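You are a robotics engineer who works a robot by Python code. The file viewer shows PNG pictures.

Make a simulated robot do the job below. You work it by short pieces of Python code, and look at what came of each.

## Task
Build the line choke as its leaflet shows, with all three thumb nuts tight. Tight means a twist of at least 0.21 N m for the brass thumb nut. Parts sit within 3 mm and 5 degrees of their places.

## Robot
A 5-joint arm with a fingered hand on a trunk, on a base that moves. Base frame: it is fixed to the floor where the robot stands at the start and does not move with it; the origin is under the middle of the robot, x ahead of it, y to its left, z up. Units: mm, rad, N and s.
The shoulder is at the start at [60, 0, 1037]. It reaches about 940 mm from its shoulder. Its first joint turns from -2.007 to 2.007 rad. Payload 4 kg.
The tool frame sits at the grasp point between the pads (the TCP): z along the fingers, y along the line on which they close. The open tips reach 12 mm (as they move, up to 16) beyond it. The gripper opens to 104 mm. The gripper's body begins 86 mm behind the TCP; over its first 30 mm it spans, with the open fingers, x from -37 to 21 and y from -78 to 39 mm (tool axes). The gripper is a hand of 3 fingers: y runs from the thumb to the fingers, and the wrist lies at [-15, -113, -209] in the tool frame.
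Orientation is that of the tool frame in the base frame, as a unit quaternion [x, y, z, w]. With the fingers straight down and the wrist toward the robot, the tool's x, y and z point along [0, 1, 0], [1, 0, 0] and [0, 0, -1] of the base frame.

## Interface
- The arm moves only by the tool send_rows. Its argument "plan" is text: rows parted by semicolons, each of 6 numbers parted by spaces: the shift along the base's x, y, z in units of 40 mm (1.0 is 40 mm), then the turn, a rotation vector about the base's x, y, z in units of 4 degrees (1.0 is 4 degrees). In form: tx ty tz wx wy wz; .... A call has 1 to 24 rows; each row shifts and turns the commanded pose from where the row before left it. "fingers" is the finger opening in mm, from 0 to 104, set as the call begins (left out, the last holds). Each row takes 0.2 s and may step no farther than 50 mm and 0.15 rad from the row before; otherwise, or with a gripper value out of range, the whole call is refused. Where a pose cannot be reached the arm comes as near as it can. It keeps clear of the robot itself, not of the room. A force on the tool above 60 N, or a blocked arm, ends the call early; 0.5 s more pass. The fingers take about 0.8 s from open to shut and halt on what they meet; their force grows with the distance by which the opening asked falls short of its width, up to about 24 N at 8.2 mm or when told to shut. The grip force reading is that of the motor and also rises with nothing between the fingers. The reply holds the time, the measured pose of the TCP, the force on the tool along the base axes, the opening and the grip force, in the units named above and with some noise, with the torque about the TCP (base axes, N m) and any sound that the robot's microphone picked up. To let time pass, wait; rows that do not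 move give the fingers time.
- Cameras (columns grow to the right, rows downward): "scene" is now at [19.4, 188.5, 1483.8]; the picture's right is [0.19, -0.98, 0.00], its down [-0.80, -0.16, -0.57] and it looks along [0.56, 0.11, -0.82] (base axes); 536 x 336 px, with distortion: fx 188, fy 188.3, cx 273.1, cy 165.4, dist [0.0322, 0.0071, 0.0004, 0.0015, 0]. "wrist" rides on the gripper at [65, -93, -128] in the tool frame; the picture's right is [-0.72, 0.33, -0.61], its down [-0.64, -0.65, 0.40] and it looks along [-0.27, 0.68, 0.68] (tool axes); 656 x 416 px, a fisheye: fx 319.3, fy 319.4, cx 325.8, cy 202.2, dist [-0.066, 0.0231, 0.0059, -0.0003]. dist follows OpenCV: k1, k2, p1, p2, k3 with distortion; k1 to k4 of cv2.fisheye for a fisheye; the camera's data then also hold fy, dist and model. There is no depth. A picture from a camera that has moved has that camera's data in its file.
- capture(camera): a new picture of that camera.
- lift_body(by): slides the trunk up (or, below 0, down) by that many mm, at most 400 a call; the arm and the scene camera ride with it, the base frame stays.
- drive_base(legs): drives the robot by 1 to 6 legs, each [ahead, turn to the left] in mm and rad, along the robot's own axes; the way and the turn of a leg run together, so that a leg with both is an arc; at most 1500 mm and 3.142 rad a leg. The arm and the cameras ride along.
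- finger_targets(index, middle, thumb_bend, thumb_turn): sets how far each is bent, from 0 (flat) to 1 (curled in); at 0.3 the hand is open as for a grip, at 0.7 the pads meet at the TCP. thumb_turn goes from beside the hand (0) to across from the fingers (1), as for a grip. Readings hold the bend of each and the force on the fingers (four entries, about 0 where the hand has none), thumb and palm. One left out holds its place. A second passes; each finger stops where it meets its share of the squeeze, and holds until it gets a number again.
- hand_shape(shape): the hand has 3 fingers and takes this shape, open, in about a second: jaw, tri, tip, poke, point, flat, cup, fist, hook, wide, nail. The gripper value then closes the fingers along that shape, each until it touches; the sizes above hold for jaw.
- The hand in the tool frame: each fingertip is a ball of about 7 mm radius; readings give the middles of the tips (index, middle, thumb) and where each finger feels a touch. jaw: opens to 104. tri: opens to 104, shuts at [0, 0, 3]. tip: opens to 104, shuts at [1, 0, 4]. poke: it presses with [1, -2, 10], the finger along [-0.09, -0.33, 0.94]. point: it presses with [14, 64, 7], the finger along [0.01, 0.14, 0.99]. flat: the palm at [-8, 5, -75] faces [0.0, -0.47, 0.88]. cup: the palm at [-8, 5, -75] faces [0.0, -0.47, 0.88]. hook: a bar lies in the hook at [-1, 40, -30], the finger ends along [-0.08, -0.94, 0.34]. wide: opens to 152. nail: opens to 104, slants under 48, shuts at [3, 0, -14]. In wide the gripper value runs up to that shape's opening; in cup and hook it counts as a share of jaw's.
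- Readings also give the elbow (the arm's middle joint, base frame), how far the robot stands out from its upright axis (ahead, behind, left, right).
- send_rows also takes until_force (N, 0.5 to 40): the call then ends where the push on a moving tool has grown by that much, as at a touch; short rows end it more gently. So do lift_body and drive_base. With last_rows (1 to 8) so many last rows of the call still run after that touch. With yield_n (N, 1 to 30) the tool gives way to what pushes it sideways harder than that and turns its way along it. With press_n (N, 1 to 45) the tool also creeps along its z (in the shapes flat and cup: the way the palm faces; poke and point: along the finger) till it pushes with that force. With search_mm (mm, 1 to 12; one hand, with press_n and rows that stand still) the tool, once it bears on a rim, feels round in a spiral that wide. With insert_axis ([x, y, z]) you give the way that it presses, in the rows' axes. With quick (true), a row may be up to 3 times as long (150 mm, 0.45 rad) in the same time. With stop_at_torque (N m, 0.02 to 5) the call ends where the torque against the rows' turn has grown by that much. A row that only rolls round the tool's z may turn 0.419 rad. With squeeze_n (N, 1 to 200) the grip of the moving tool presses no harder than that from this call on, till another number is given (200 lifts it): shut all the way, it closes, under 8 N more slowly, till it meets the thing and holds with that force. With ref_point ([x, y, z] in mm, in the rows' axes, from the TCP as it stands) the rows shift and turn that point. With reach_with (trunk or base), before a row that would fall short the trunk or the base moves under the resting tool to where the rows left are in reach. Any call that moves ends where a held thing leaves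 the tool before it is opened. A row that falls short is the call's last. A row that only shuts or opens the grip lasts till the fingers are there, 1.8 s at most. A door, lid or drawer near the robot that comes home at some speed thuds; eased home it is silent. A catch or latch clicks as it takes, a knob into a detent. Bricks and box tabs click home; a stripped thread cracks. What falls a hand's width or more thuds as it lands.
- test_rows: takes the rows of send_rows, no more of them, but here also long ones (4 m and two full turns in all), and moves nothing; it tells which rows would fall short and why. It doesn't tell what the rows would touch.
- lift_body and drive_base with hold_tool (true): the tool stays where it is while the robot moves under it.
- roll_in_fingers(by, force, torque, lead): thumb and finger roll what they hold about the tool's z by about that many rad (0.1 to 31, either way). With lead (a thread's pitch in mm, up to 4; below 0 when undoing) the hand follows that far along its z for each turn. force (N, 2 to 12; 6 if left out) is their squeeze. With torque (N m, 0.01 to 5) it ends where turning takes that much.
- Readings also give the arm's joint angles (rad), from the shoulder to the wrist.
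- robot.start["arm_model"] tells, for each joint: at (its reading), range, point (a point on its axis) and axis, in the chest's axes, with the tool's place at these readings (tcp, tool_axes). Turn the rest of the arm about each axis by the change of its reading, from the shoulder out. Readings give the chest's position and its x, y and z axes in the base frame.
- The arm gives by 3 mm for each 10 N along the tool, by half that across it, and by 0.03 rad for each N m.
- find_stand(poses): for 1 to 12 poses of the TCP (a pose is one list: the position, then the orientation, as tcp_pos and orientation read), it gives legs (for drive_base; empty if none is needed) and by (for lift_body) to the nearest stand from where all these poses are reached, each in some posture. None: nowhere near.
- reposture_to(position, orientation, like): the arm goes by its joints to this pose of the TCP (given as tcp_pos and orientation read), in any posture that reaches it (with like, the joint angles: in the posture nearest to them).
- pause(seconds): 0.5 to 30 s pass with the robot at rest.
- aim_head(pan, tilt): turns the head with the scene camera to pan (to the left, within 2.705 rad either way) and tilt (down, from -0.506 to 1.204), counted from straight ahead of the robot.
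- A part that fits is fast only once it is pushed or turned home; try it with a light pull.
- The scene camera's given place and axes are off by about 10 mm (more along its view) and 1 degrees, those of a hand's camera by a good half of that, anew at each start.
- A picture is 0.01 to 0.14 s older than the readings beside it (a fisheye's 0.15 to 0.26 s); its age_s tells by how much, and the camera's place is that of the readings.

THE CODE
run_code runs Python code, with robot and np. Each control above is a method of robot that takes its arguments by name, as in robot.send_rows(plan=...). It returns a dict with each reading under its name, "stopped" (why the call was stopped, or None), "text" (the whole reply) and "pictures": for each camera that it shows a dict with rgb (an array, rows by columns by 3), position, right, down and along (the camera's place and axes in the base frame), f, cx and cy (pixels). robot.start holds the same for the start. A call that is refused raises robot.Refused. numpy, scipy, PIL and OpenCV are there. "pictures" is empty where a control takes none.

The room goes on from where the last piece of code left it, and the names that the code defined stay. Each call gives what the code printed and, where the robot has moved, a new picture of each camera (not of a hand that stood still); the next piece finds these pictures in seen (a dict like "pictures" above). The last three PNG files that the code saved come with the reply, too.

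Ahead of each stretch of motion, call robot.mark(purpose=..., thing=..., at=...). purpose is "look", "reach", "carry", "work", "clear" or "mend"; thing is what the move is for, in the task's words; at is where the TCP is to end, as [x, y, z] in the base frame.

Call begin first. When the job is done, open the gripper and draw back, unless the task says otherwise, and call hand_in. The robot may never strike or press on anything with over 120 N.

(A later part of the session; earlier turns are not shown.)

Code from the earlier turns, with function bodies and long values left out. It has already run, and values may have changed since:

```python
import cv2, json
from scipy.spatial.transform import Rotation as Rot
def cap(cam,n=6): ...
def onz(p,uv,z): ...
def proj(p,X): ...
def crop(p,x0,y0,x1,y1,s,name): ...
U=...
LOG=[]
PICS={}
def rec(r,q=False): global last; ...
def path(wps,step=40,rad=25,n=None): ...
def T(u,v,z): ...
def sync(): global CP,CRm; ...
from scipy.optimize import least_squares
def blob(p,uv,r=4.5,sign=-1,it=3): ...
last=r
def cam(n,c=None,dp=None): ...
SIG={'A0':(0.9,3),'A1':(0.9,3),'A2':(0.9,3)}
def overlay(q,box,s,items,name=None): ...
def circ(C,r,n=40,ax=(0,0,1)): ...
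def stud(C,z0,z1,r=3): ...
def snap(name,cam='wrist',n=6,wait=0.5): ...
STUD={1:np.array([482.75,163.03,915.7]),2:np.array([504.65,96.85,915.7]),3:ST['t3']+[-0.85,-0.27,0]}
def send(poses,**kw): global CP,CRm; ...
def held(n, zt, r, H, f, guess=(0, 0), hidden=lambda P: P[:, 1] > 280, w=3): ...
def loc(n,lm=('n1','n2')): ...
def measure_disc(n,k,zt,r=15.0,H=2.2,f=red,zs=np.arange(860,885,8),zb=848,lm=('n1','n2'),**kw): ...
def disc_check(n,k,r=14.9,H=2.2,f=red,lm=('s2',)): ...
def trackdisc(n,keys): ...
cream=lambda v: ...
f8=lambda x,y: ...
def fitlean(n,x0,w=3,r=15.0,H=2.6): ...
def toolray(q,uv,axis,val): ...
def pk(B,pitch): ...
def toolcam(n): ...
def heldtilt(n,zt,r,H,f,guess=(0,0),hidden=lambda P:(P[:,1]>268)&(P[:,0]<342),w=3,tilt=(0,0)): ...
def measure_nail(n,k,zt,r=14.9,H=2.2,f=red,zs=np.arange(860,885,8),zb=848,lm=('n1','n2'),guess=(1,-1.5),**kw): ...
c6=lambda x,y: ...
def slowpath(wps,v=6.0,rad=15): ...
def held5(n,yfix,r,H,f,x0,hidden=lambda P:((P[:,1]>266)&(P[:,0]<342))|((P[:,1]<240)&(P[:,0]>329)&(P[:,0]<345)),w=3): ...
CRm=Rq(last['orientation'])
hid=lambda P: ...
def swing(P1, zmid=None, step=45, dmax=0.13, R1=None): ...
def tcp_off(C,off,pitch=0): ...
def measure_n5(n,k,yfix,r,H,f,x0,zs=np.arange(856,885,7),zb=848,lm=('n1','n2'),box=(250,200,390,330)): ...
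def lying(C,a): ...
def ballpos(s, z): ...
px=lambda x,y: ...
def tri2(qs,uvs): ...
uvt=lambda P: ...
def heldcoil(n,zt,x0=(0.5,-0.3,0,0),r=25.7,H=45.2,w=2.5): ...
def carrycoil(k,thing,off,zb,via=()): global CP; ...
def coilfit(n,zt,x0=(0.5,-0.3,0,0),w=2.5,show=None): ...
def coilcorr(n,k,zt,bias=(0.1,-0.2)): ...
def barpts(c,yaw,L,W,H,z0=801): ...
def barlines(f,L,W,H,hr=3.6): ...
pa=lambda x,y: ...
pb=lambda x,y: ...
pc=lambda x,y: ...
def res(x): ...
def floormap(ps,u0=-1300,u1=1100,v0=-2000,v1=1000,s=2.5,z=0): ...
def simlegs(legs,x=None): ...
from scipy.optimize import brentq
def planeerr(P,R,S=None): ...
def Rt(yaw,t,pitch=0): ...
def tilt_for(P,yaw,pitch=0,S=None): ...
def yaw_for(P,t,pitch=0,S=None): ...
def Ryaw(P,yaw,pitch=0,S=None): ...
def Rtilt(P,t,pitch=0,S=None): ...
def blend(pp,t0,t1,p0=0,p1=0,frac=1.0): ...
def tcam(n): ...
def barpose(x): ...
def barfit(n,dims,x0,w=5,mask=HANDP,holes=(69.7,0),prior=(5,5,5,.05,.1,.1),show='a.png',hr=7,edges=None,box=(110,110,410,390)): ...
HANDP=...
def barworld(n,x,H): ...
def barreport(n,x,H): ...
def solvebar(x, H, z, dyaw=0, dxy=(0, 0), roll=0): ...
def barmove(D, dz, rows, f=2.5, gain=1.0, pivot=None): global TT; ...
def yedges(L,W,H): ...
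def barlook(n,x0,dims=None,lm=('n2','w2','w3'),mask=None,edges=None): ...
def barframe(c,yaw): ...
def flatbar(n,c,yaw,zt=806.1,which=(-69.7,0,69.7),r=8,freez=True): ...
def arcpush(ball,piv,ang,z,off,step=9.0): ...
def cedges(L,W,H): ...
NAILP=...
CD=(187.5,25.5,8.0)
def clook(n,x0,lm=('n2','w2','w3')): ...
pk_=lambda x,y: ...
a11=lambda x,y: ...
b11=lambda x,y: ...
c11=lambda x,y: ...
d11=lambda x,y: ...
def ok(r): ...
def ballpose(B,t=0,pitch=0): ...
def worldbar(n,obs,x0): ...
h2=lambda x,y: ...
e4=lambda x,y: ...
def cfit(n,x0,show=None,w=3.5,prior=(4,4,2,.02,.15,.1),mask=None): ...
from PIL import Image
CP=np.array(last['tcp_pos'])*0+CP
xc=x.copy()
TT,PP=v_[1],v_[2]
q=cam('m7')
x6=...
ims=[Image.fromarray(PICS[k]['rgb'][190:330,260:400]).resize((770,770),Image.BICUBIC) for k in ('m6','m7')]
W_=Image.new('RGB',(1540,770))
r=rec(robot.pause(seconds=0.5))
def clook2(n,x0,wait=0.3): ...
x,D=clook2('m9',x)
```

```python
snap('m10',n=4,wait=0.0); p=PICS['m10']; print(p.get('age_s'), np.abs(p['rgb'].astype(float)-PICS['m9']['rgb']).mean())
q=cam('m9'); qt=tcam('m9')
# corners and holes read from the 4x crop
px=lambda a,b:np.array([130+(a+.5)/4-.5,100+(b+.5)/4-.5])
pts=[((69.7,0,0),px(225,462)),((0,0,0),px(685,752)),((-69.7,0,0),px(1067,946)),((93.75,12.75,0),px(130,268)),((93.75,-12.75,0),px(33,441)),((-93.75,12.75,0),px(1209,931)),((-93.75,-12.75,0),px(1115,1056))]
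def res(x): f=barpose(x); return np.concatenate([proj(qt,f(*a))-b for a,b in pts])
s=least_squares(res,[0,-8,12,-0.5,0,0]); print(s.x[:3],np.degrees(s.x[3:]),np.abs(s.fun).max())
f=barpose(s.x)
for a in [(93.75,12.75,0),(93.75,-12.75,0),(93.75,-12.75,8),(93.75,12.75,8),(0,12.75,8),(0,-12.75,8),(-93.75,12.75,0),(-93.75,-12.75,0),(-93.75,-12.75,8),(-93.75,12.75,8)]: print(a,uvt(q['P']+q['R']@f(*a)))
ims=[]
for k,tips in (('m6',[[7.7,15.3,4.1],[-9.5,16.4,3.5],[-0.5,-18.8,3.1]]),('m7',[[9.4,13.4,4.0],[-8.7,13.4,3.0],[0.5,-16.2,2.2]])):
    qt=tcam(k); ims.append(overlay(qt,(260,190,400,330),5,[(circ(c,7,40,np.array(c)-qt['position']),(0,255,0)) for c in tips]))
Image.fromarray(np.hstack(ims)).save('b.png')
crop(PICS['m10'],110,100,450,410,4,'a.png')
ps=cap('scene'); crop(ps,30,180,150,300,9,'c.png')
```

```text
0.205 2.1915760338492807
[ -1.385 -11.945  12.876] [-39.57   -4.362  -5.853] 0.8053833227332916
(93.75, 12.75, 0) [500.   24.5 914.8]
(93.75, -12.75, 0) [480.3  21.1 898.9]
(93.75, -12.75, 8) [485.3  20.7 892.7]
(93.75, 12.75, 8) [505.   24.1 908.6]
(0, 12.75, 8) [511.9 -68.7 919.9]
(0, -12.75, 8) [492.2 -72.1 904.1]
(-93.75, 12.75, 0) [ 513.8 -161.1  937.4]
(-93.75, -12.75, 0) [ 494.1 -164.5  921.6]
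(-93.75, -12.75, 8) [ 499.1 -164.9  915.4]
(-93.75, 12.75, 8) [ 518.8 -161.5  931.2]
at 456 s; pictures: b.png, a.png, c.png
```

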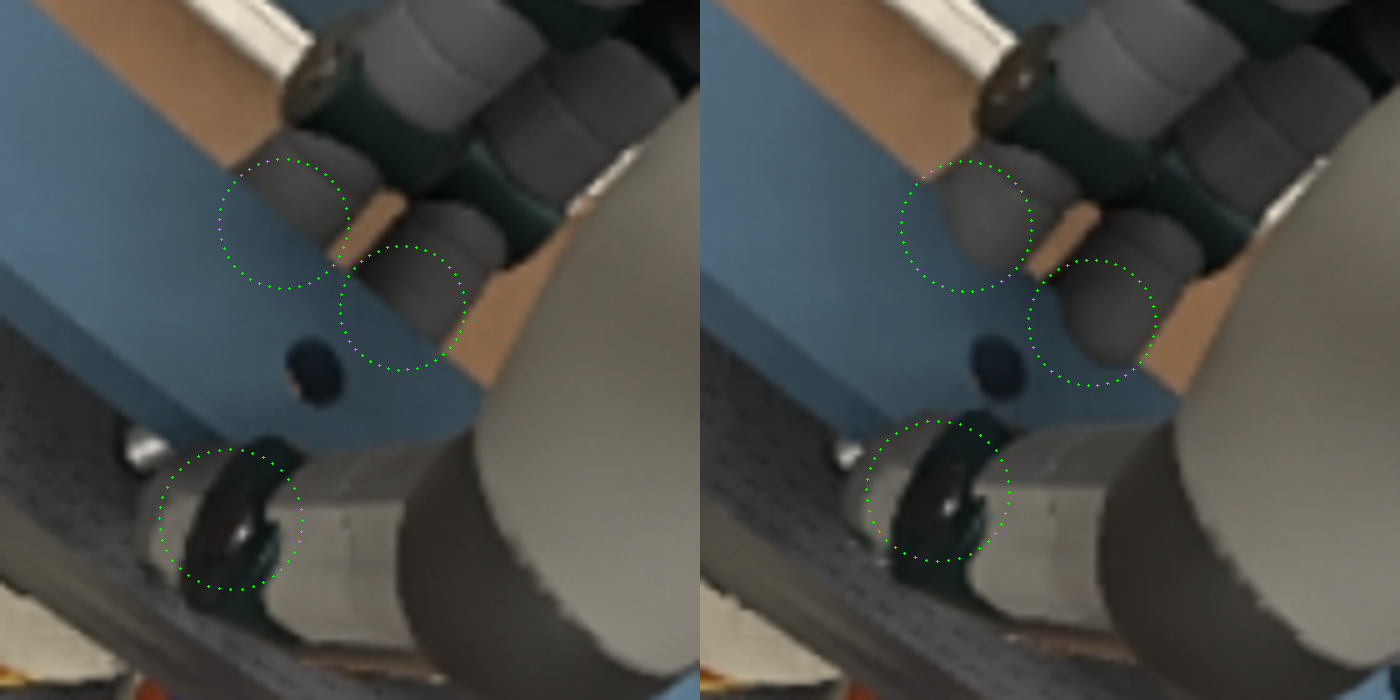

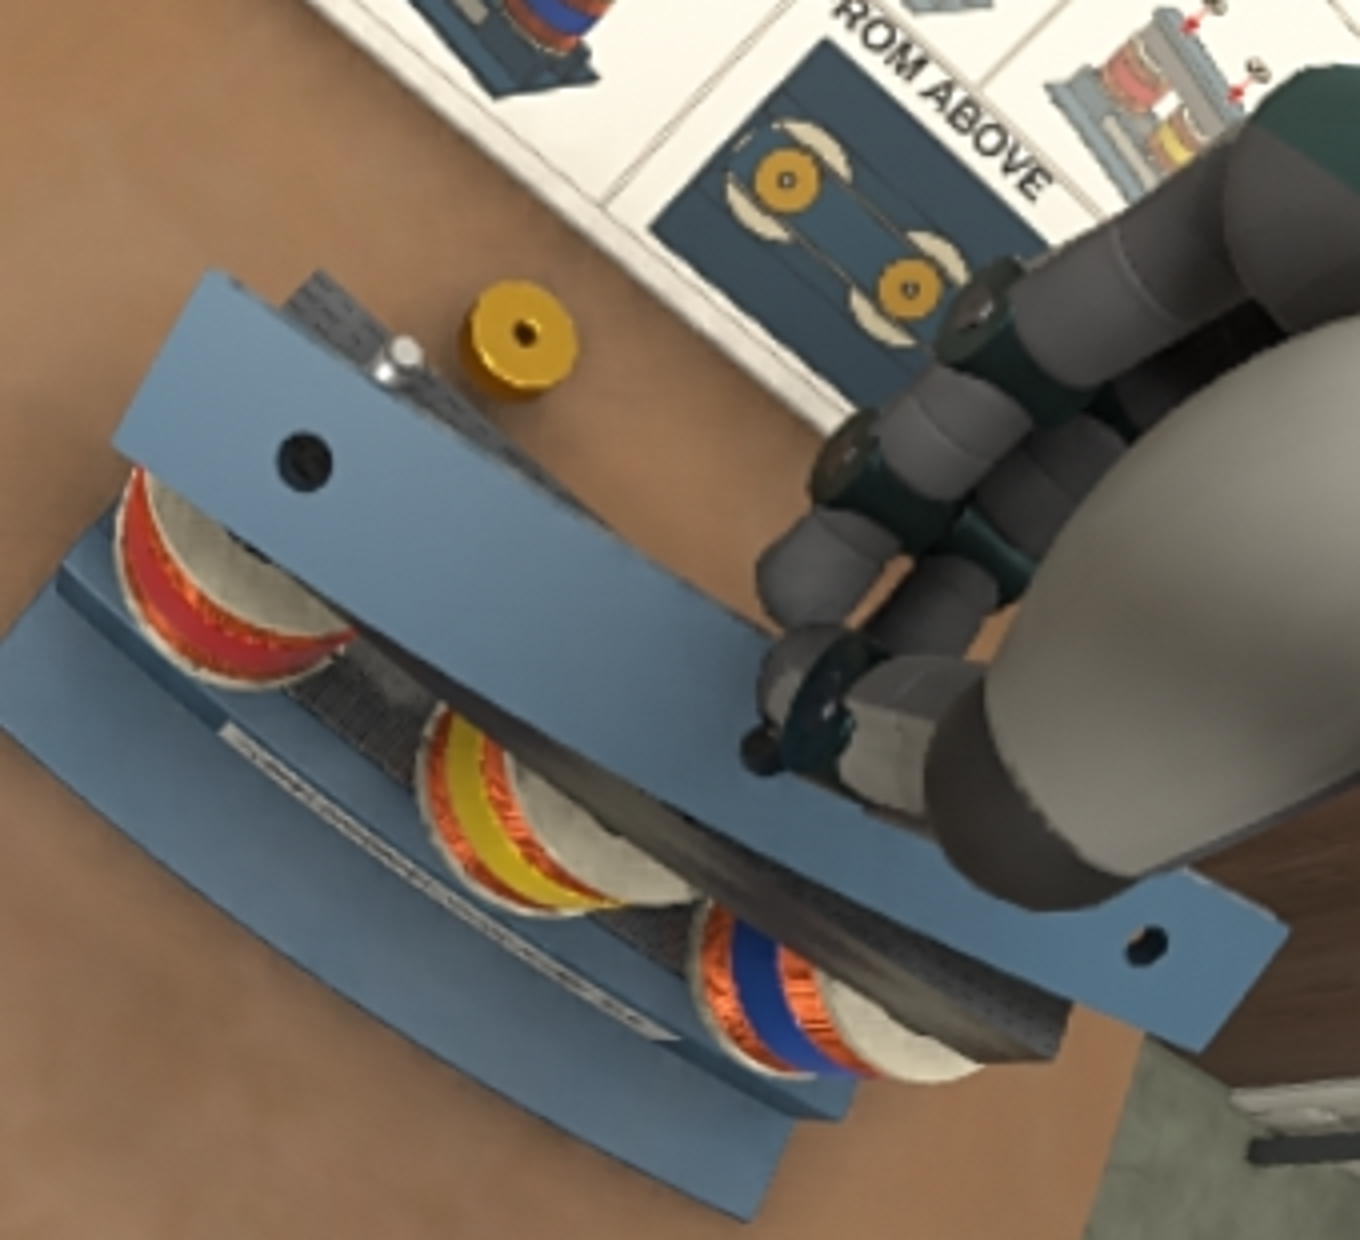

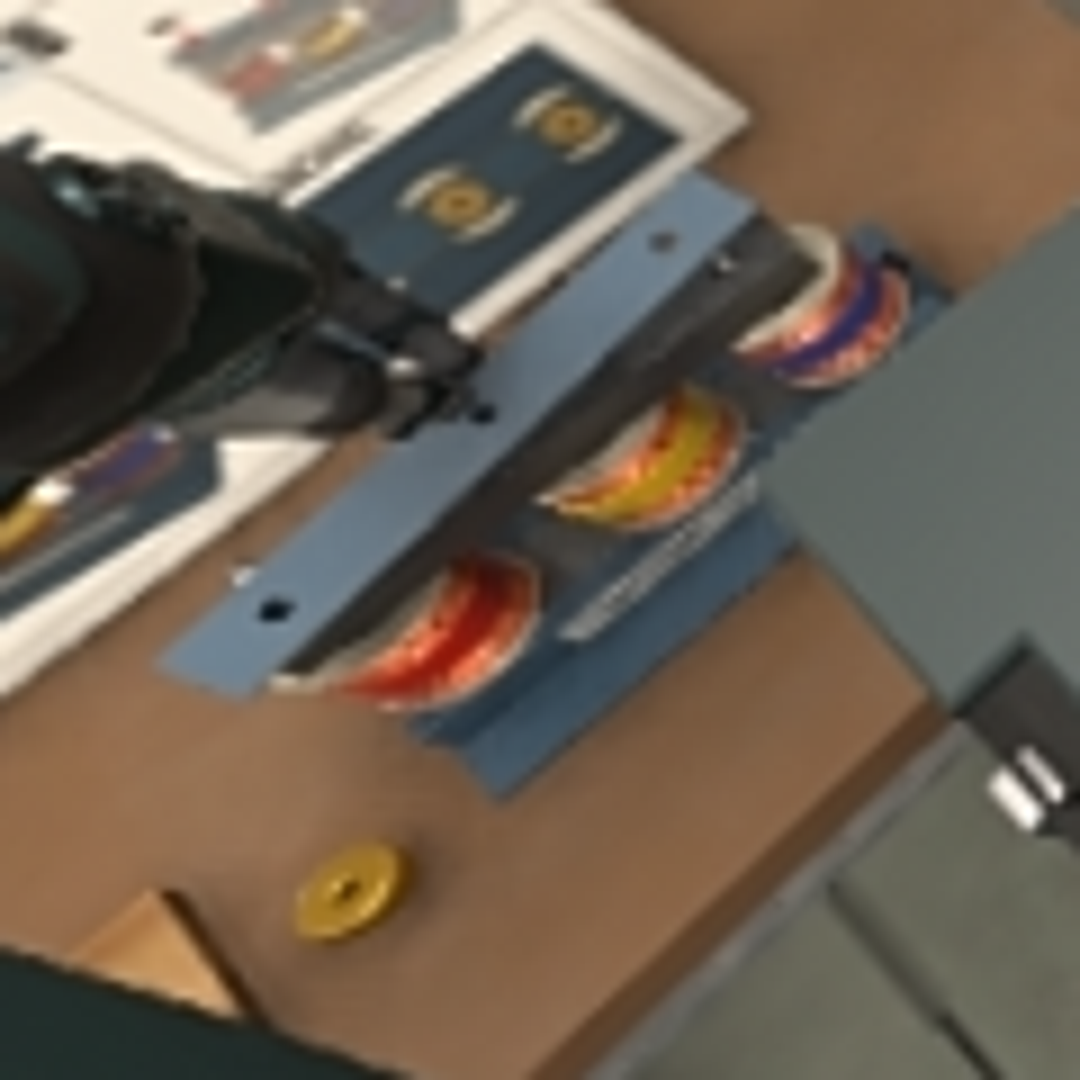

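```python
robot.mark(purpose='mend',thing='clamp bar',at=(CP+[0,0,4]).round().tolist())
P0=CP.copy()
r=send([(P0+[0,0,z]-U*z*0.4,CRm) for z in (1.5,3,4)]); print(r['fingertips'])
snap('n0',n=2); crop(PICS['n0'],60,100,450,416,3.5,'a.png')
```

```text
t 456.9 stop stopped in row 3: the held thing left the tool; the commanded pose is now the measured one tcp [505.1, 97.1, 926.7] z [-0.009 -0.023 -1.   ] F [-0.7, -0.1, 0.5] T [0.03, 0.03, 0.0] w 0.1 gf 8.6 [0.1, 0.0, 0.0, 0.1, 0.0, 0.0]
    ["joints allow a turn about the tool's z of: [0.0, 0.0]", 'stopped in row 3: the held thing left the tool; the commanded pose is now the measured one']
[[8.5, 4.4, 5.6], [-9.1, 6.3, 3.7], [-0.5, -7.2, 2.6]]
at 457 s; pictures: scene, wrist, a.png
```

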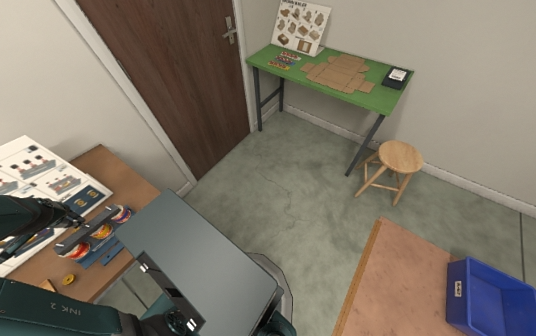

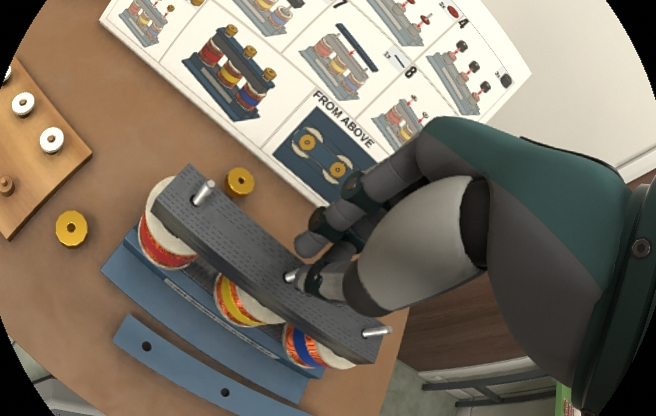

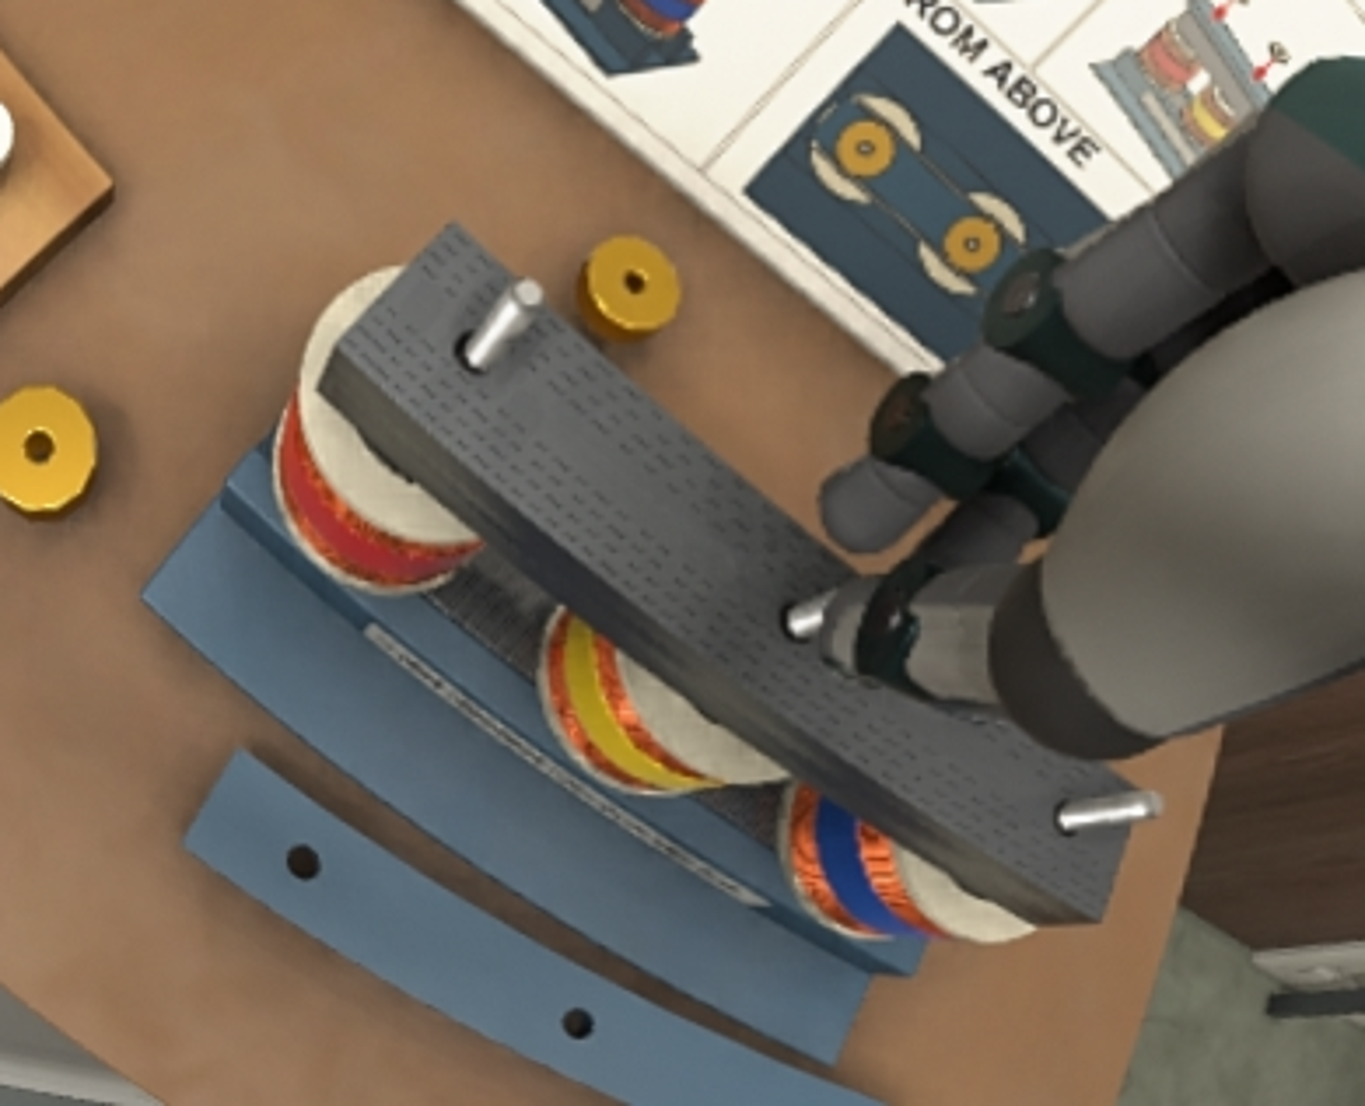

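```python
for i,l in enumerate(LOG):
    if l['time_s']<361.5 and l['gripper_force']>3:
        ft=l['fingertips']; tc=l.get('touch')
        print(i,l['time_s'],uvt(np.array(l['tcp_pos'])),l.get('shape'),'w',l['width'],'gap %.1f'%(ft[0][1]-ft[2][1]),'gf',l['gripper_force'],'Fz',l['ft_force'][2],'ff',[l['finger forces'][k] for k in (0,1,4)],'tz',[None if a is None else (a[1],a[2]) for a in tc] if tc else None,(l['stopped'] or '')[:32])
```

```text
.4 ff [5.6, 0.1, 5.5] tz [(13.7, -7.5), None, (-15.3, -7.3)] 
73 140.5 [590.9  56.6 793.1] nail w 23.1 gap 39.0 gf 4.8 Fz 3.7 ff [7.7, 0.1, 7.8] tz [(12.7, -8.2), None, (-14.8, -8.8)] 
74 141.5 [590.4  55.6 806.8] nail w 22.2 gap 38.3 gf 3.9 Fz -0.2 ff [5.3, 0.1, 5.2] tz [(14.3, -7.8), None, (-15.2, -7.0)] 
75 143.6 [591.2  56.7 836.8] nail w 22.2 gap 38.3 gf 4.2 Fz 0.7 ff [5.2, 0.0, 5.4] tz [(14.1, -7.8), None, (-15.0, -7.3)] 
76 147.2 [590.1  55.7 919.4] nail w 22.8 gap 38.8 gf 4.5 Fz 0.7 ff [6.0, 0.0, 6.1] tz [(13.1, -8.1), None, (-15.7, -7.4)] 
77 150.7 [509.7 -77.9 915.6] nail w 22.4 gap 38.3 gf 5.0 Fz 0.0 ff [5.1, 0.1, 5.3] tz [(14.2, -7.0), None, (-15.1, -7.8)] 
78 152.1 [509.5 -76.1 910.6] nail w 22.7 gap 38.3 gf 5.0 Fz 0.4 ff [5.4, 0.0, 6.2] tz [(14.7, -7.0), None, (-14.8, -8.2)] stopped in row 5: the force on t
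79 154.0 [509.9 -75.1 899.7] nail w 22.2 gap 38.3 gf 4.3 Fz -0.7 ff [4.5, 0.0, 5.1] tz [(13.4, -8.1), None, (-15.8, -6.4)] stopped in row 6: the force on t
80 156.4 [508.4 -76.3 851.2] nail w 22.1 gap 38.5 gf 5.4 Fz 0.2 ff [5.3, 0.1, 4.6] tz [(13.6, -8.1), None, (-15.2, -7.2)] 
87 166.6 [441.8 231.4 825.4] tri w 22.0 gap 35.2 gf 3.4 Fz 0.2 ff [1.4, 3.4, 4.7] tz [(14.7, 4.3), (16.2, 4.5), (-12.1, 3.7)] 
90 169.1 [443.3 231.6 823.7] tri w 22.8 gap 38.6 gf 5.2 Fz 0.2 ff [1.8, 2.7, 4.2] tz [(13.7, 3.0), (13.4, 2.7), (-14.2, 2.8)] 
91 170.9 [443.2 229.8 848.6] tri w 22.3 gap 36.5 gf 5.2 Fz -0.1 ff [2.4, 3.2, 5.6] tz [(13.6, 3.1), (14.0, 1.3), (-14.1, 3.3)] 
92 171.9 [443.2 229.8 848.4] tri w 22.3 gap 36.5 gf 5.2 Fz 0.9 ff [2.3, 3.1, 5.5] tz [(14.3, 2.9), (14.4, 2.3), (-13.9, 2.3)] 
94 175.2 [454.6 171.6 863.6] tri w 0.0 gap 9.8 gf 4.9 Fz -0.5 ff [0.0, 0.0, 0.0] tz None 
95 176.2 [475.6 162.7 888.3] tri w 0.0 gap 8.8 gf 5.4 Fz -0.5 ff [0.1, 0.1, 0.0] tz None 
96 178.4 [474.2 164.9 888.6] tri w 0.0 gap 8.8 gf 5.6 Fz -0.8 ff [0.1, 0.0, 0.0] tz None 
97 184.6 [ 96.9 677.5 886.5] tri w 0.0 gap 8.8 gf 5.4 Fz 0.1 ff [0.1, 0.0, 0.1] tz None 
98 189.2 [458.  158.3 881.9] tri w 0.0 gap 8.8 gf 5.8 Fz -1.2 ff [0.0, 0.0, 0.1] tz None 
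104 197.2 [457.3 157.9 804. ] nail w 23.4 gap 38.9 gf 5.1 Fz 4.0 ff [5.7, 0.1, 6.4] tz [(14.4, -9.8), None, (-14.3, -8.0)] 
105 199.8 [442.  124.3 820.5] nail w 22.0 gap 37.1 gf 4.5 Fz 0.6 ff [5.4, 0.0, 4.9] tz [(13.8, -7.2), None, (-15.3, -7.4)] 
106 201.3 [443.9 123.5 818.9] nail w 22.0 gap 37.1 gf 5.5 Fz 1.5 ff [6.2, 0.0, 5.4] tz [(13.4, -8.6), None, (-14.3, -8.0)] stopped in row 5: the force on t
107 202.7 [443.8 126.3 818.3] nail w 22.0 gap 37.1 gf 4.8 Fz 0.0 ff [5.7, 0.1, 5.5] tz [(14.9, -8.3), None, (-14.8, -7.8)] stopped in row 5: the force on t
108 204.3 [443.1 126.5 814.1] nail w 22.0 gap 37.1 gf 5.0 Fz 1.0 ff [6.1, 0.0, 5.7] tz [(14.5, -8.2), None, (-14.9, -7.6)] stopped in row 6: the force on t
111 207.6 [443.  127.6 812.9] nail w 22.5 gap 38.5 gf 8.4 Fz 0.9 ff [8.8, 0.0, 8.1] tz [(12.9, -11.2), None, (-15.3, -6.9)] 
114 210.1 [443.8 128.8 811. ] nail w 24.4 gap 39.4 gf 8.0 Fz 2.2 ff [3.7, 0.0, 4.2] tz [(14.2, -14.0), None, (-14.9, -10.1)] 
115 212.3 [443.3 129.6 847. ] nail w 22.7 gap 37.7 gf 8.3 Fz -0.4 ff [6.4, 0.1, 6.6] tz [(13.9, -12.6), None, (-14.5, -7.8)] 
116 217.6 [459.  -24.2 922.5] nail w 22.7 gap 37.8 gf 8.1 Fz 0.6 ff [6.9, 0.0, 6.9] tz [(14.6, -13.9), None, (-14.5, -7.8)] 
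117 220.6 [ 505.4 -143.5  913.5] nail w 22.7 gap 37.8 gf 7.8 Fz 0.9 ff [6.8, 0.1, 7.0] tz [(14.6, -13.0), None, (-13.7, -8.1)] 
118 222.0 [ 506.1 -142.5  905.4] nail w 22.8 gap 37.8 gf 7.7 Fz 0.1 ff [7.0, 0.0, 7.5] tz [(14.4, -12.6), None, (-14.0, -7.7)] stopped in row 4: the force on t
119 223.7 [ 507.1 -141.4  897.7] nail w 22.8 gap 37.8 gf 8.0 Fz 1.5 ff [7.1, 0.0, 7.8] tz [(13.0, -13.1), None, (-13.7, -8.6)] 
120 226.1 [ 506.6 -143.   852.1] nail w 22.8 gap 37.8 gf 7.9 Fz 0.0 ff [6.9, 0.3, 7.3] tz [(13.8, -13.1), (-4.0, -41.6), (-13.7, -7.6)] 
127 239.2 [399.9 -68.8 815.7] tri w 22.4 gap 35.4 gf 10.8 Fz -0.6 ff [3.5, 5.1, 9.0] tz [(12.8, 3.9), (13.7, 3.9), (-14.5, 2.8)] 
128 242.4 [ 509.8 -143.3  932.3] tri w 21.5 gap 35.4 gf 14.0 Fz -0.5 ff [5.3, 7.2, 12.2] tz [(12.4, 3.7), (13.9, 3.8), (-12.7, 2.5)] 
129 246.4 [ 509.  -139.4  869.4] tri w 21.8 gap 35.4 gf 14.3 Fz 1.5 ff [5.4, 8.2, 13.3] tz [(12.0, 3.6), (13.9, 4.2), (-14.3, 3.3)] stopped in row 15: the force on 
133 254.1 [584.5 240.8 816.5] tri w 21.5 gap 36.5 gf 14.3 Fz 0.2 ff [6.2, 6.6, 11.9] tz [(14.3, 4.1), (14.9, 3.9), (-13.1, 3.3)] 
134 257.9 [509.1 -70.7 934.7] tri w 21.5 gap 36.3 gf 14.0 Fz -2.1 ff [6.9, 6.3, 12.3] tz [(14.1, 4.2), (15.1, 3.5), (-12.8, 2.5)] 
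135 261.9 [508.1 -70.9 867.2] tri w 21.9 gap 36.3 gf 14.0 Fz 0.0 ff [8.1, 7.5, 12.4] tz [(14.4, 4.3), (14.9, 3.9), (-12.0, 3.6)] stopped in row 15: the force on 
139 270.1 [835.1 354.3 816.3] tri w 22.9 gap 36.3 gf 8.6 Fz -0.4 ff [2.2, 2.5, 4.8] tz [(12.8, 3.6), (15.6, 4.2), (-13.5, 3.2)] 
140 270.5 [835.3 354.4 816.2] tri w 22.0 gap 35.7 gf 9.7 Fz 0.1 ff [4.1, 4.9, 8.3] tz [(12.4, 4.0), (14.6, 3.8), (-13.5, 3.0)] 
141 275.2 [507.4   2.3 935.8] tri w 20.2 gap 31.7 gf 13.4 Fz -1.7 ff [5.1, 8.9, 12.1] tz [(11.4, 4.8), (15.5, 3.9), (-11.3, 3.0)] 
142 279.3 [510.2   2.9 868.2] tri w 20.4 gap 32.9 gf 14.0 Fz 1.6 ff [6.6, 9.7, 11.8] tz [(11.6, 3.4), (15.3, 3.0), (-13.0, 3.1)] stopped in row 14: the force on 
145 285.2 [575.8 168.5 831.7] tri w 43.4 gap 58.9 gf 17.8 Fz -0.5 ff [7.5, 8.6, 15.9] tz [(23.9, 4.3), (23.5, 4.0), (-25.6, 2.7)] 
146 288.7 [508.6 -71.9 909.4] tri w 41.6 gap 59.5 gf 17.8 Fz -2.7 ff [7.7, 9.1, 16.5] tz [(23.5, 4.2), (22.9, 3.8), (-26.6, 2.7)] 
147 292.1 [510.9 -75.2 859.9] tri w 41.6 gap 58.7 gf 17.8 Fz 1.3 ff [7.7, 9.2, 17.7] tz [(23.0, 3.8), (23.4, 4.4), (-26.5, 2.9)] stopped in row 13: the force on 
150 298.9 [548. 312. 831.] tri w 42.2 gap 58.4 gf 17.8 Fz -0.4 ff [8.5, 7.9, 16.5] tz [(23.8, 4.0), (22.1, 4.7), (-25.7, 2.8)] 
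151 302.7 [508.5  -3.6 910.1] tri w 40.6 gap 58.8 gf 17.9 Fz -2.0 ff [8.5, 9.3, 16.5] tz [(24.2, 4.5), (22.2, 3.5), (-26.2, 2.8)] 
152 306.1 [508.1  -2.3 857.9] tri w 40.6 gap 58.8 gf 18.2 Fz 0.3 ff [8.8, 8.8, 16.7] tz [(24.2, 3.9), (22.1, 3.3), (-25.3, 3.2)] stopped in row 13: the force on 
155 312.6 [445.1 323.9 832.3] tri w 41.4 gap 58.9 gf 18.0 Fz 0.5 ff [8.4, 8.7, 17.1] tz [(22.5, 4.1), (23.0, 3.8), (-26.2, 2.6)] 
156 317.4 [ 510.5 -140.9  909. ] tri w 40.5 gap 57.6 gf 18.2 Fz -1.7 ff [8.1, 9.4, 17.1] tz [(22.0, 3.7), (23.0, 3.9), (-25.8, 3.2)] 
157 320.9 [ 512.2 -141.4  858.4] tri w 40.9 gap 57.7 gf 18.4 Fz 1.1 ff [9.2, 10.0, 18.2] tz [(22.3, 4.3), (22.6, 3.9), (-26.8, 3.6)] stopped in row 13: the force on 
164 338.7 [ 577.2 -216.6  814.3] tri w 27.2 gap 40.5 gf 24.6 Fz 0.1 ff [10.3, 10.7, 20.5] tz [(16.8, 4.3), (16.1, 2.9), (-16.4, 2.4)] 
165 340.3 [ 579.  -216.8  844.8] tri w 25.5 gap 42.1 gf 24.0 Fz -8.1 ff [9.9, 9.8, 20.0] tz [(15.6, 4.7), (16.1, 3.9), (-15.9, 2.4)] 
166 342.7 [ 577.8 -216.   955.3] tri w 24.5 gap 40.4 gf 23.9 Fz -7.5 ff [9.9, 10.4, 20.3] tz [(15.7, 3.9), (16.0, 3.5), (-16.2, 3.0)] 
167 344.7 [ 577.9 -216.   955.4] tri w 25.3 gap 40.4 gf 23.9 Fz -7.1 ff [9.8, 11.4, 21.3] tz [(16.2, 4.4), (16.3, 4.0), (-16.2, 2.9)] 
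168 351.3 [501.2 -55.7 955. ] tri w 25.3 gap 39.8 gf 24.8 Fz -8.2 ff [9.9, 11.2, 21.2] tz [(17.2, 4.7), (16.0, 4.1), (-16.0, 2.7)] 
169 353.3 [508.9 -68.8 939. ] tri w 25.3 gap 39.8 gf 24.3 Fz -8.1 ff [9.9, 11.1, 21.2] tz [(17.4, 3.9), (16.3, 4.2), (-15.3, 3.2)] 
170 355.0 [506.8 -70.1 932.5] tri w 25.3 gap 40.2 gf 24.1 Fz -6.9 ff [11.2, 10.5, 21.5] tz [(16.6, 4.1), (15.9, 4.1), (-15.9, 3.0)] 
171 355.8 [508.8 -68.7 933. ] tri w 25.3 gap 40.2 gf 23.9 Fz -8.2 ff [11.3, 10.4, 21.6] tz [(16.3, 3.6), (15.4, 3.6), (-15.4, 3.2)] 
172 356.7 [508.4 -68.3 933.8] tri w 25.3 gap 40.2 gf 24.9 Fz -7.2 ff [10.8, 10.8, 21.6] tz [(15.8, 3.5), (15.6, 2.5), (-15.8, 2.7)] 
173 358.4 [508.8 -68.6 922.3] tri w 25.3 gap 40.2 gf 23.7 Fz -7.5 ff [10.7, 10.9, 21.6] tz [(15.9, 2.1), (15.8, 2.7), (-15.9, 2.1)] 
174 360.7 [515.4 -68.1 906.7] tri w 14.9 gap 12.0 gf 24.0 Fz 0.6 ff [0.0, 0.0, 3.3] tz [None, None, (-6.3, -9.1)] stopped in row 9: the force on t
at 457 s; pictures: none, as the robot has not moved
```

```python
SIG['n1']=(1.5,4.0); q=loc('n1',('n1','n2','w2','w3')); print(uvt(q['P']))
ims=[]
for k in (1,2,3):
    c=proj(q,STUD[k]-[0,0,10]).round().astype(int); box=(c[0]-22,c[1]-22,c[0]+22,c[1]+22); print(box)
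    ims.append(overlay(q,box,11,stud(STUD[k],893.9,915.7)))
Image.fromarray(np.hstack(ims)).save('a.png')
xf=flatbar('n1',T(435,-80,0),np.radians(18.78+90),which=(69.7,0),zt=808,freez=False,r=6)
print([uvt(onz(q,blob(PICS['n1'],uv,5.5),808)) for uv in ([147,346],[225,392])])
```

```text
n1 76 dp [-1.008 -0.313  1.861  2.451 -3.221  4.304] rms 0.29511142295798615
[508.4 -70.1 928.5]
(np.int64(181), np.int64(169), np.int64(225), np.int64(213))
(np.int64(276), np.int64(250), np.int64(320), np.int64(294))
(np.int64(354), np.int64(309), np.int64(398), np.int64(353))
bar at [446.7 -76.9 808. ] yaw rel U 101.5 res 2.77
[array([431.2, -32.8, 808. ]), array([ 433.7, -103.3,  808. ])]
at 457 s; pictures: a.png
```

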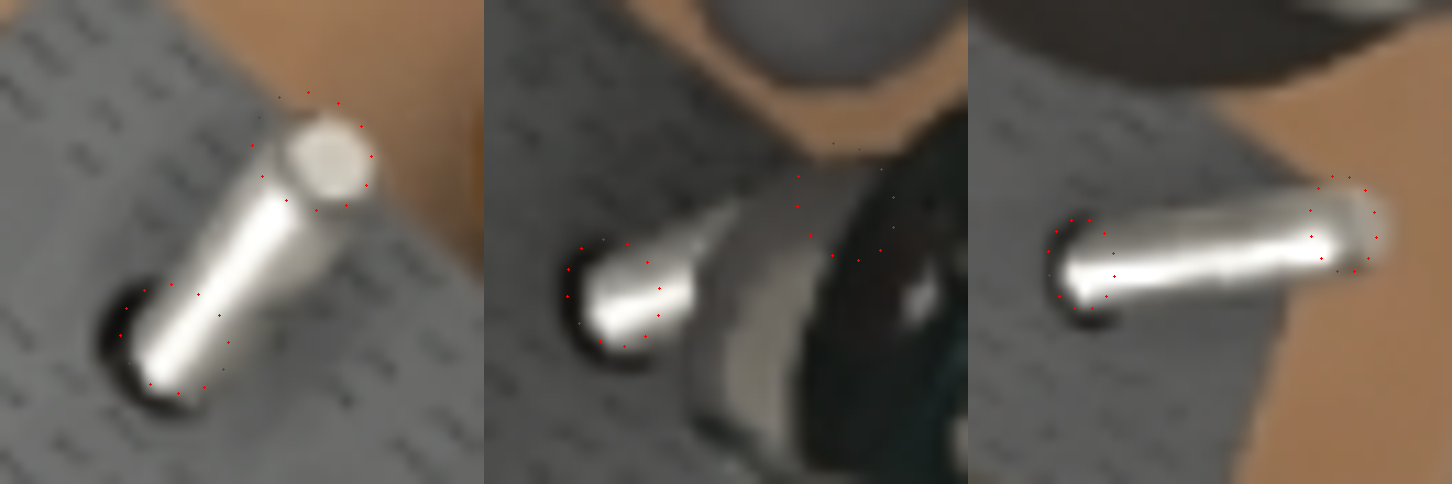

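```python
p=cap('wrist',16); PICS['n1']['rgb']=p['rgb']
ims=[]
for c in ((211,183),(386,329)):
    a=p['rgb'][c[1]-12:c[1]+12,c[0]-12:c[0]+12]; ims.append(np.array(Image.fromarray(a).resize((720,720),Image.BICUBIC)))
Image.fromarray(np.hstack(ims)).save('a.png')
```

```text
at 457 s; pictures: a.png
```

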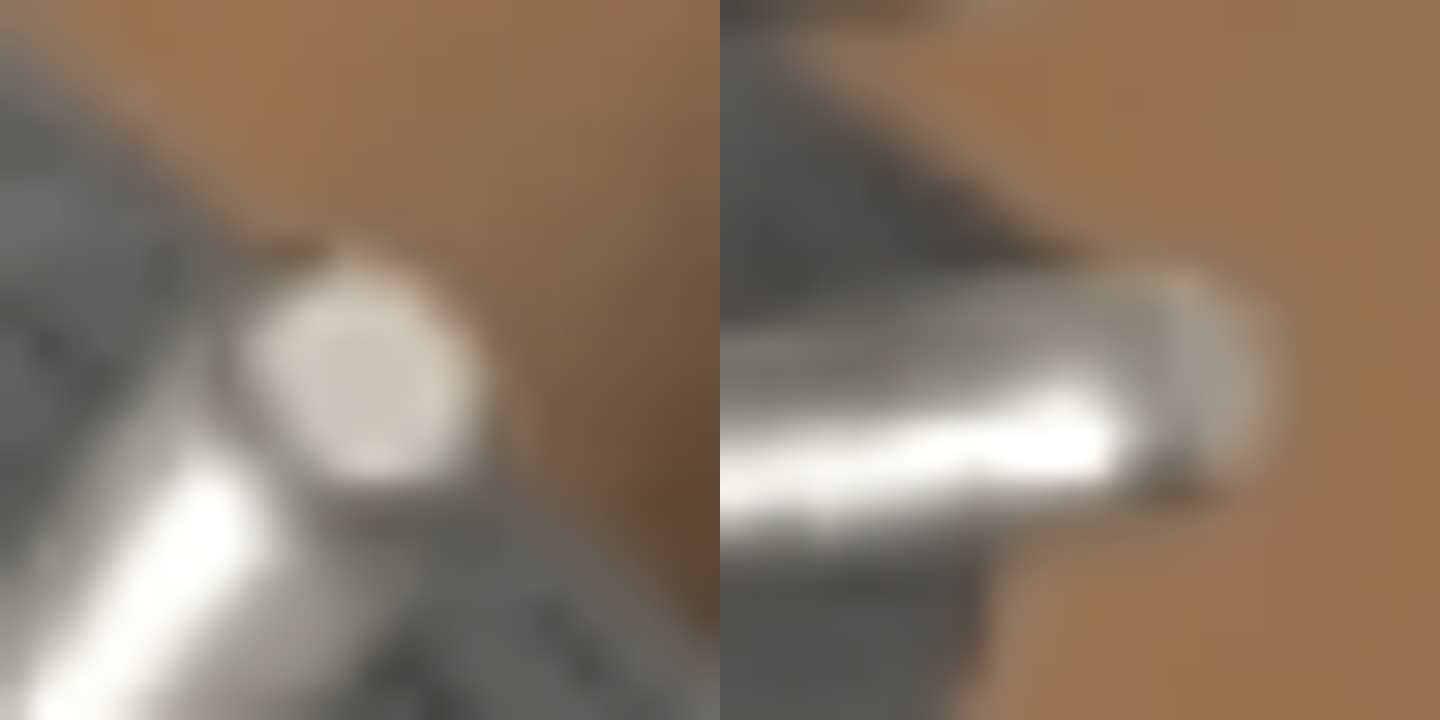

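```python
q=cam('n1'); uv1=[210.53,182.87]; uv3=[390.1,328.9]
z=brentq(lambda z:np.linalg.norm(onz(q,uv1,z)-onz(q,uv3,z))-139.4,900,930)
S1,S3=onz(q,uv1,z),onz(q,uv3,z); print(z,uvt(S1),uvt(S3),[uvt(STUD[k]) for k in (1,3)])
for zz in (914,915,916,917): print(zz,uvt(onz(q,uv1,zz)),uvt(onz(q,uv3,zz)))
SN={1:S1,2:(S1+S3)/2,3:S3}
ims=[]
for k in (1,2,3):
    c=proj(q,SN[k]-[0,0,10]).round().astype(int); box=(c[0]-22,c[1]-22,c[0]+22,c[1]+22)
    ims.append(overlay(q,box,11,[(circ(SN[k],2.05,24),(255,0,0)),(circ(SN[k]-[0,0,1],3,24),(0,255,0)),(circ(SN[k]-[0,0,21.8],3,24),(0,255,0))]))
Image.fromarray(np.hstack(ims)).save('a.png')
overlay(q,(90,150,410,416),4,[],'b.png')
```

```text
917.0337442444855 [509.   -1.9 917. ] [ 508.5 -141.3  917. ] [array([509.5,  -1. , 915.7]), array([ 508.3, -140.5,  915.7])]
914 [511.   -1.8 914. ] [ 510.5 -144.3  914. ]
915 [510.4  -1.8 915. ] [ 509.8 -143.4  915. ]
916 [509.7  -1.9 916. ] [ 509.2 -142.4  916. ]
917 [509.1  -1.9 917. ] [ 508.5 -141.4  917. ]
at 457 s; pictures: a.png, b.png
```

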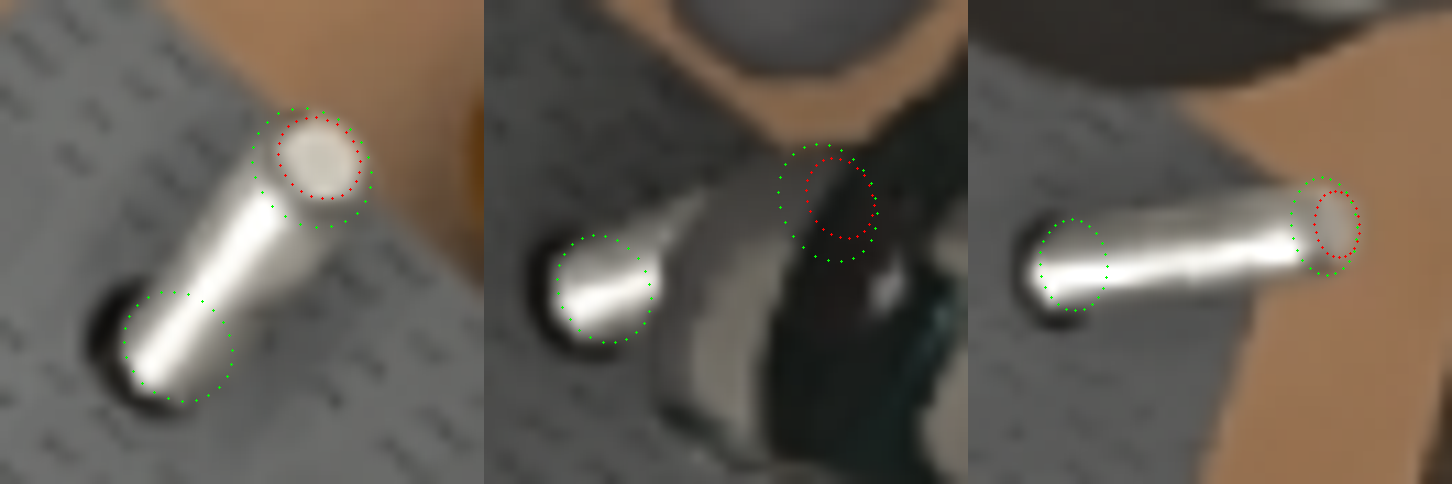

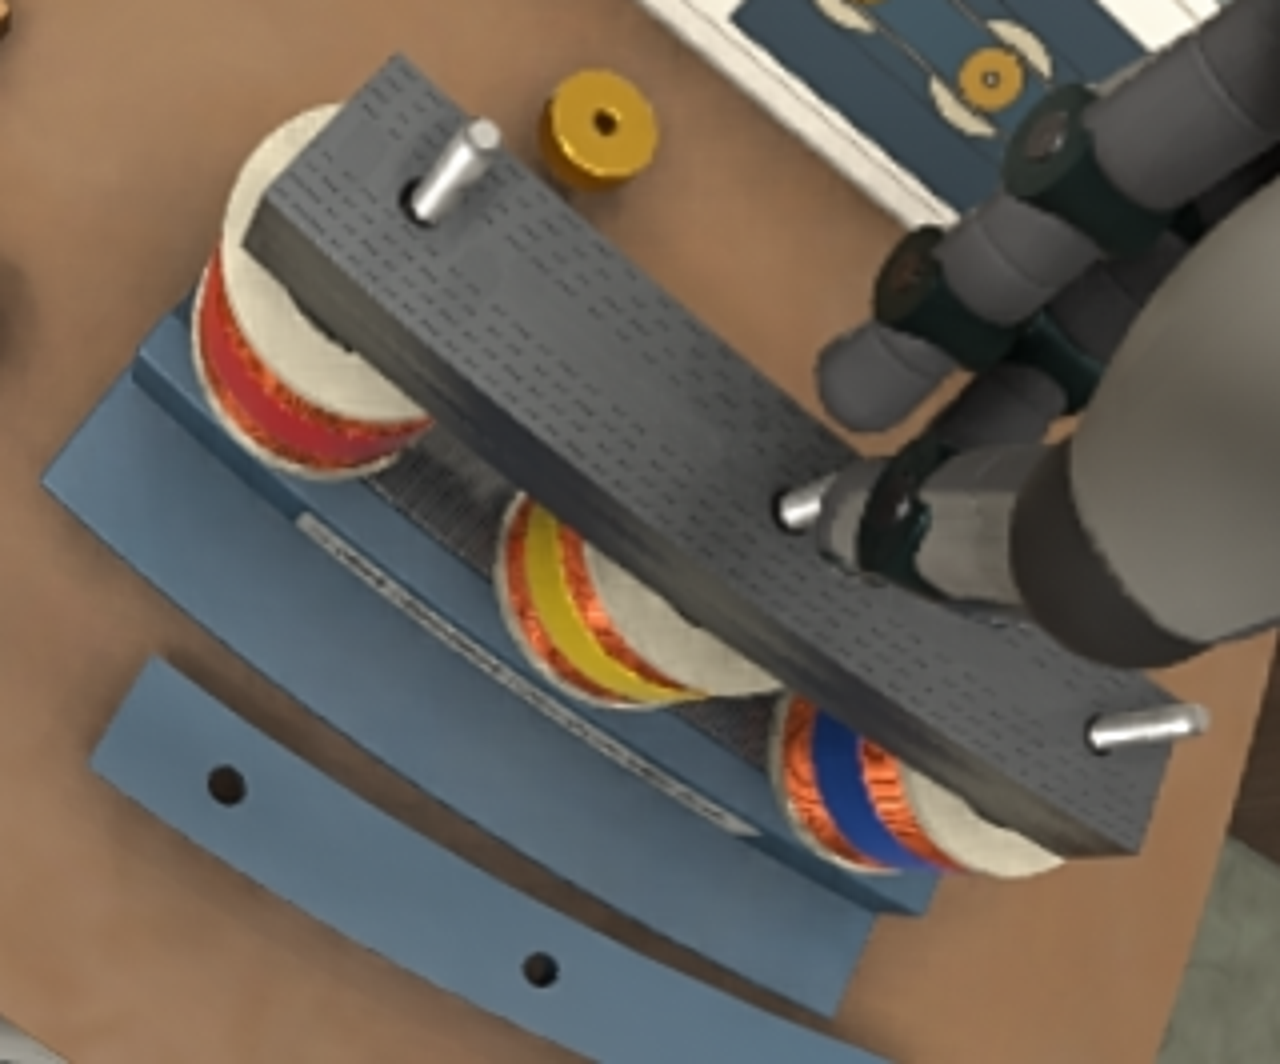

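```python
SNEW={k:v.copy() for k,v in SN.items()}
Cb=T(433.7,-103.3,808); yb=np.radians(18.78+2.0); eb=np.array([-np.sin(yb),np.cos(yb),0])
def pinchpose(Q,yaw,off=(1.5,-0.3,-10)):
    P=Q.copy()
    for _ in range(4):
        t=tilt_for(P,yaw); R=Rt(yaw,t); P=Q-R@np.array(off)
    return P,R,t
Q=Cb-82*eb; Q[2]=804; Pp,Rp,tp=pinchpose(Q,yb); print(uvt(Pp),np.degrees(tp))
sync(); P0=CP.copy(); t0=TT
robot.mark(purpose='mend',thing='clamp bar',at=(Pp+[0,0,24]).round().tolist())
pp=[P0+[0,0,5],P0+[0,0,13]-U*2,P0+[0,0,17]-U*6]
r=ok(send([(p,Rtilt(p,t0)) for p in pp]))
r=rec(robot.hand_shape(shape='nail'))
pp=path([T(455,-150,940),T(432,-182,900),Pp+[0,0,24]],step=30,rad=30)
ps=blend(pp,t0,tp,frac=0.8); print([uvt(p).tolist() for p in pp])
r=ok(send(ps,fingers=32))
SIG['n2']=(1.5,4.0); q=loc('n2',('n2',)); print(uvt(q['P']))
```

```text
[ 437.  -189.1  794.6] -13.807142686719704
t 458.0 stop None tcp [499.8, 95.8, 944.6] z [ 0.005 -0.021 -1.   ] F [-0.5, 0.2, 0.5] T [-0.01, 0.02, 0.01] w 0.1 gf 13.7 [0.0, 0.0, 0.0, 0.1, 0.0, 0.0]
    ["joints allow a turn about the tool's z of: [0.0, 0.0]"]
t 458.9 stop None tcp [499.8, 95.8, 944.7] z [ 0.005 -0.021 -1.   ] F [-1.0, 0.3, -0.1] T [0.06, -0.01, 0.01] w 97.2 gf 0.1 [0.0, 0.0, 0.0, 0.0, 0.0, 0.0]
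[[496.6, -82.0, 943.2], [482.7, -104.6, 942.1], [468.9, -127.2, 940.9], [455.2, -148.9, 934.6], [443.1, -166.6, 919.2], [435.3, -178.8, 897.2], [433.8, -184.4, 871.4], [435.4, -186.8, 845.0], [436.5, -188.3, 827.4], [437.0, -189.1, 818.6]]
t 461.3 stop None tcp [474.6, -38.8, 818.6] z [ 0.083 -0.226 -0.971] F [0.1, -0.9, 0.7] T [-0.01, -0.03, 0.0] w 32.2 gf 0.0 [0.0, 0.0, 0.0, 0.0, 0.1, 0.0]
    ["joints allow a turn about the tool's z of: [0.0, 0.0]"]
[ 437.2 -188.7  818.8]
at 461 s; pictures: scene, wrist
```

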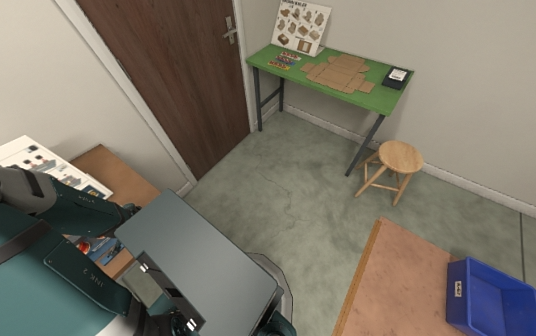

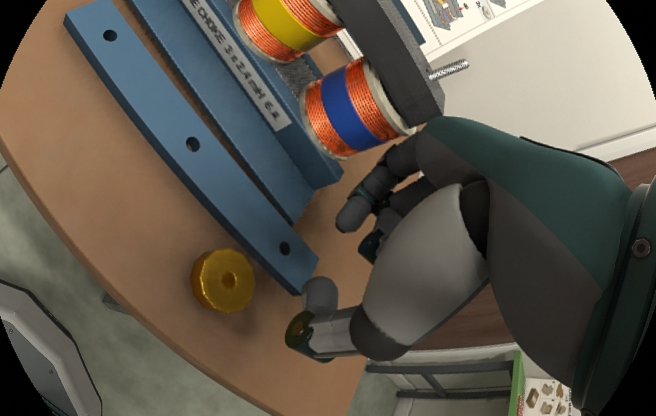

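```python
def bfit(n,Cw,yaw,slope=0,roll=0,mask=None,show='a.png',holes=(69.7,0,-69.7),box=(40,0,440,390),w=6,x0=None,prior=(30,30,30,.3,.5,.5)):
    q=cam(n); qt=tcam(n); mask=NAILP if mask is None else mask
    if x0 is None:
        a=np.array([-np.sin(yaw)*np.cos(slope),np.cos(yaw)*np.cos(slope),np.sin(slope)]); b=np.array([np.cos(yaw),np.sin(yaw),0]); Rw=np.c_[a,b,np.cross(a,b)]
        x0=np.r_[q['R'].T@(Cw-q['P']),Rot.from_matrix(q['R'].T@Rw).as_rotvec()]
    f=barpose(x0); hs=[s for s in holes if 8<proj(qt,f(s,0,0))[1]<408 and cv2.pointPolygonTest(mask,tuple(map(float,proj(qt,f(s,0,0)))),True)<-4]
    x=barfit(n,CD,x0,mask=mask,holes=hs,edges=cedges(*CD),w=w,prior=prior,show=None,hr=8)
    f=barpose(x); BW=[q['P']+q['R']@f(s,0,h) for s,h in ((93.7,4),(0,4),(-93.7,4))]; e=BW[0]-BW[2]
    yaw=np.arctan2(e[1],e[0])-np.pi/2; sl=np.arcsin(e[2]/187.4); bb=q['R']@(f(0,1,0)-f(0,0,0))
    print([uvt(b).tolist() for b in BW],'yaw %.2f slope %.2f roll %.1f'%(np.degrees(yaw)-18.78,np.degrees(sl),np.degrees(bb[2])))
    if show: overlay(qt,box,3,[(f(*np.linspace(a,b,60).T),(0,255,0)) for a,b in cedges(*CD)]+[(circ(f(s_,0,0),3.6,16,f(0,0,1)-f(0,0,0)),(255,0,255)) for s_ in (69.7,0,-69.7)],show)
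    return x,BW,yaw,sl
x,BW,yb,sl=bfit('n2',Cb,yb)
q=cam('n2'); print('nut',uvt(onz(q,[229,281],815.4)),'plate corner',uvt(onz(q,[295,224],806.5)))
```

```text
bar [84.88  0.8  -6.55] rot deg [-32.25  16.3    2.81] res 0.12 [85, 93, 8, 93, 5] [array([ 4. , -1.1]), array([ 4. , -0.1]), array([-0. , -3.6])]
[[430.2, -11.2, 804.8], [436.8, -104.5, 801.2], [443.4, -197.9, 797.5]] yaw 4.04 slope 2.21 roll 30.4
nut [ 395.1 -153.3  815.4] plate corner [ 450.6 -170.7  806.5]
at 461 s; pictures: a.png
```

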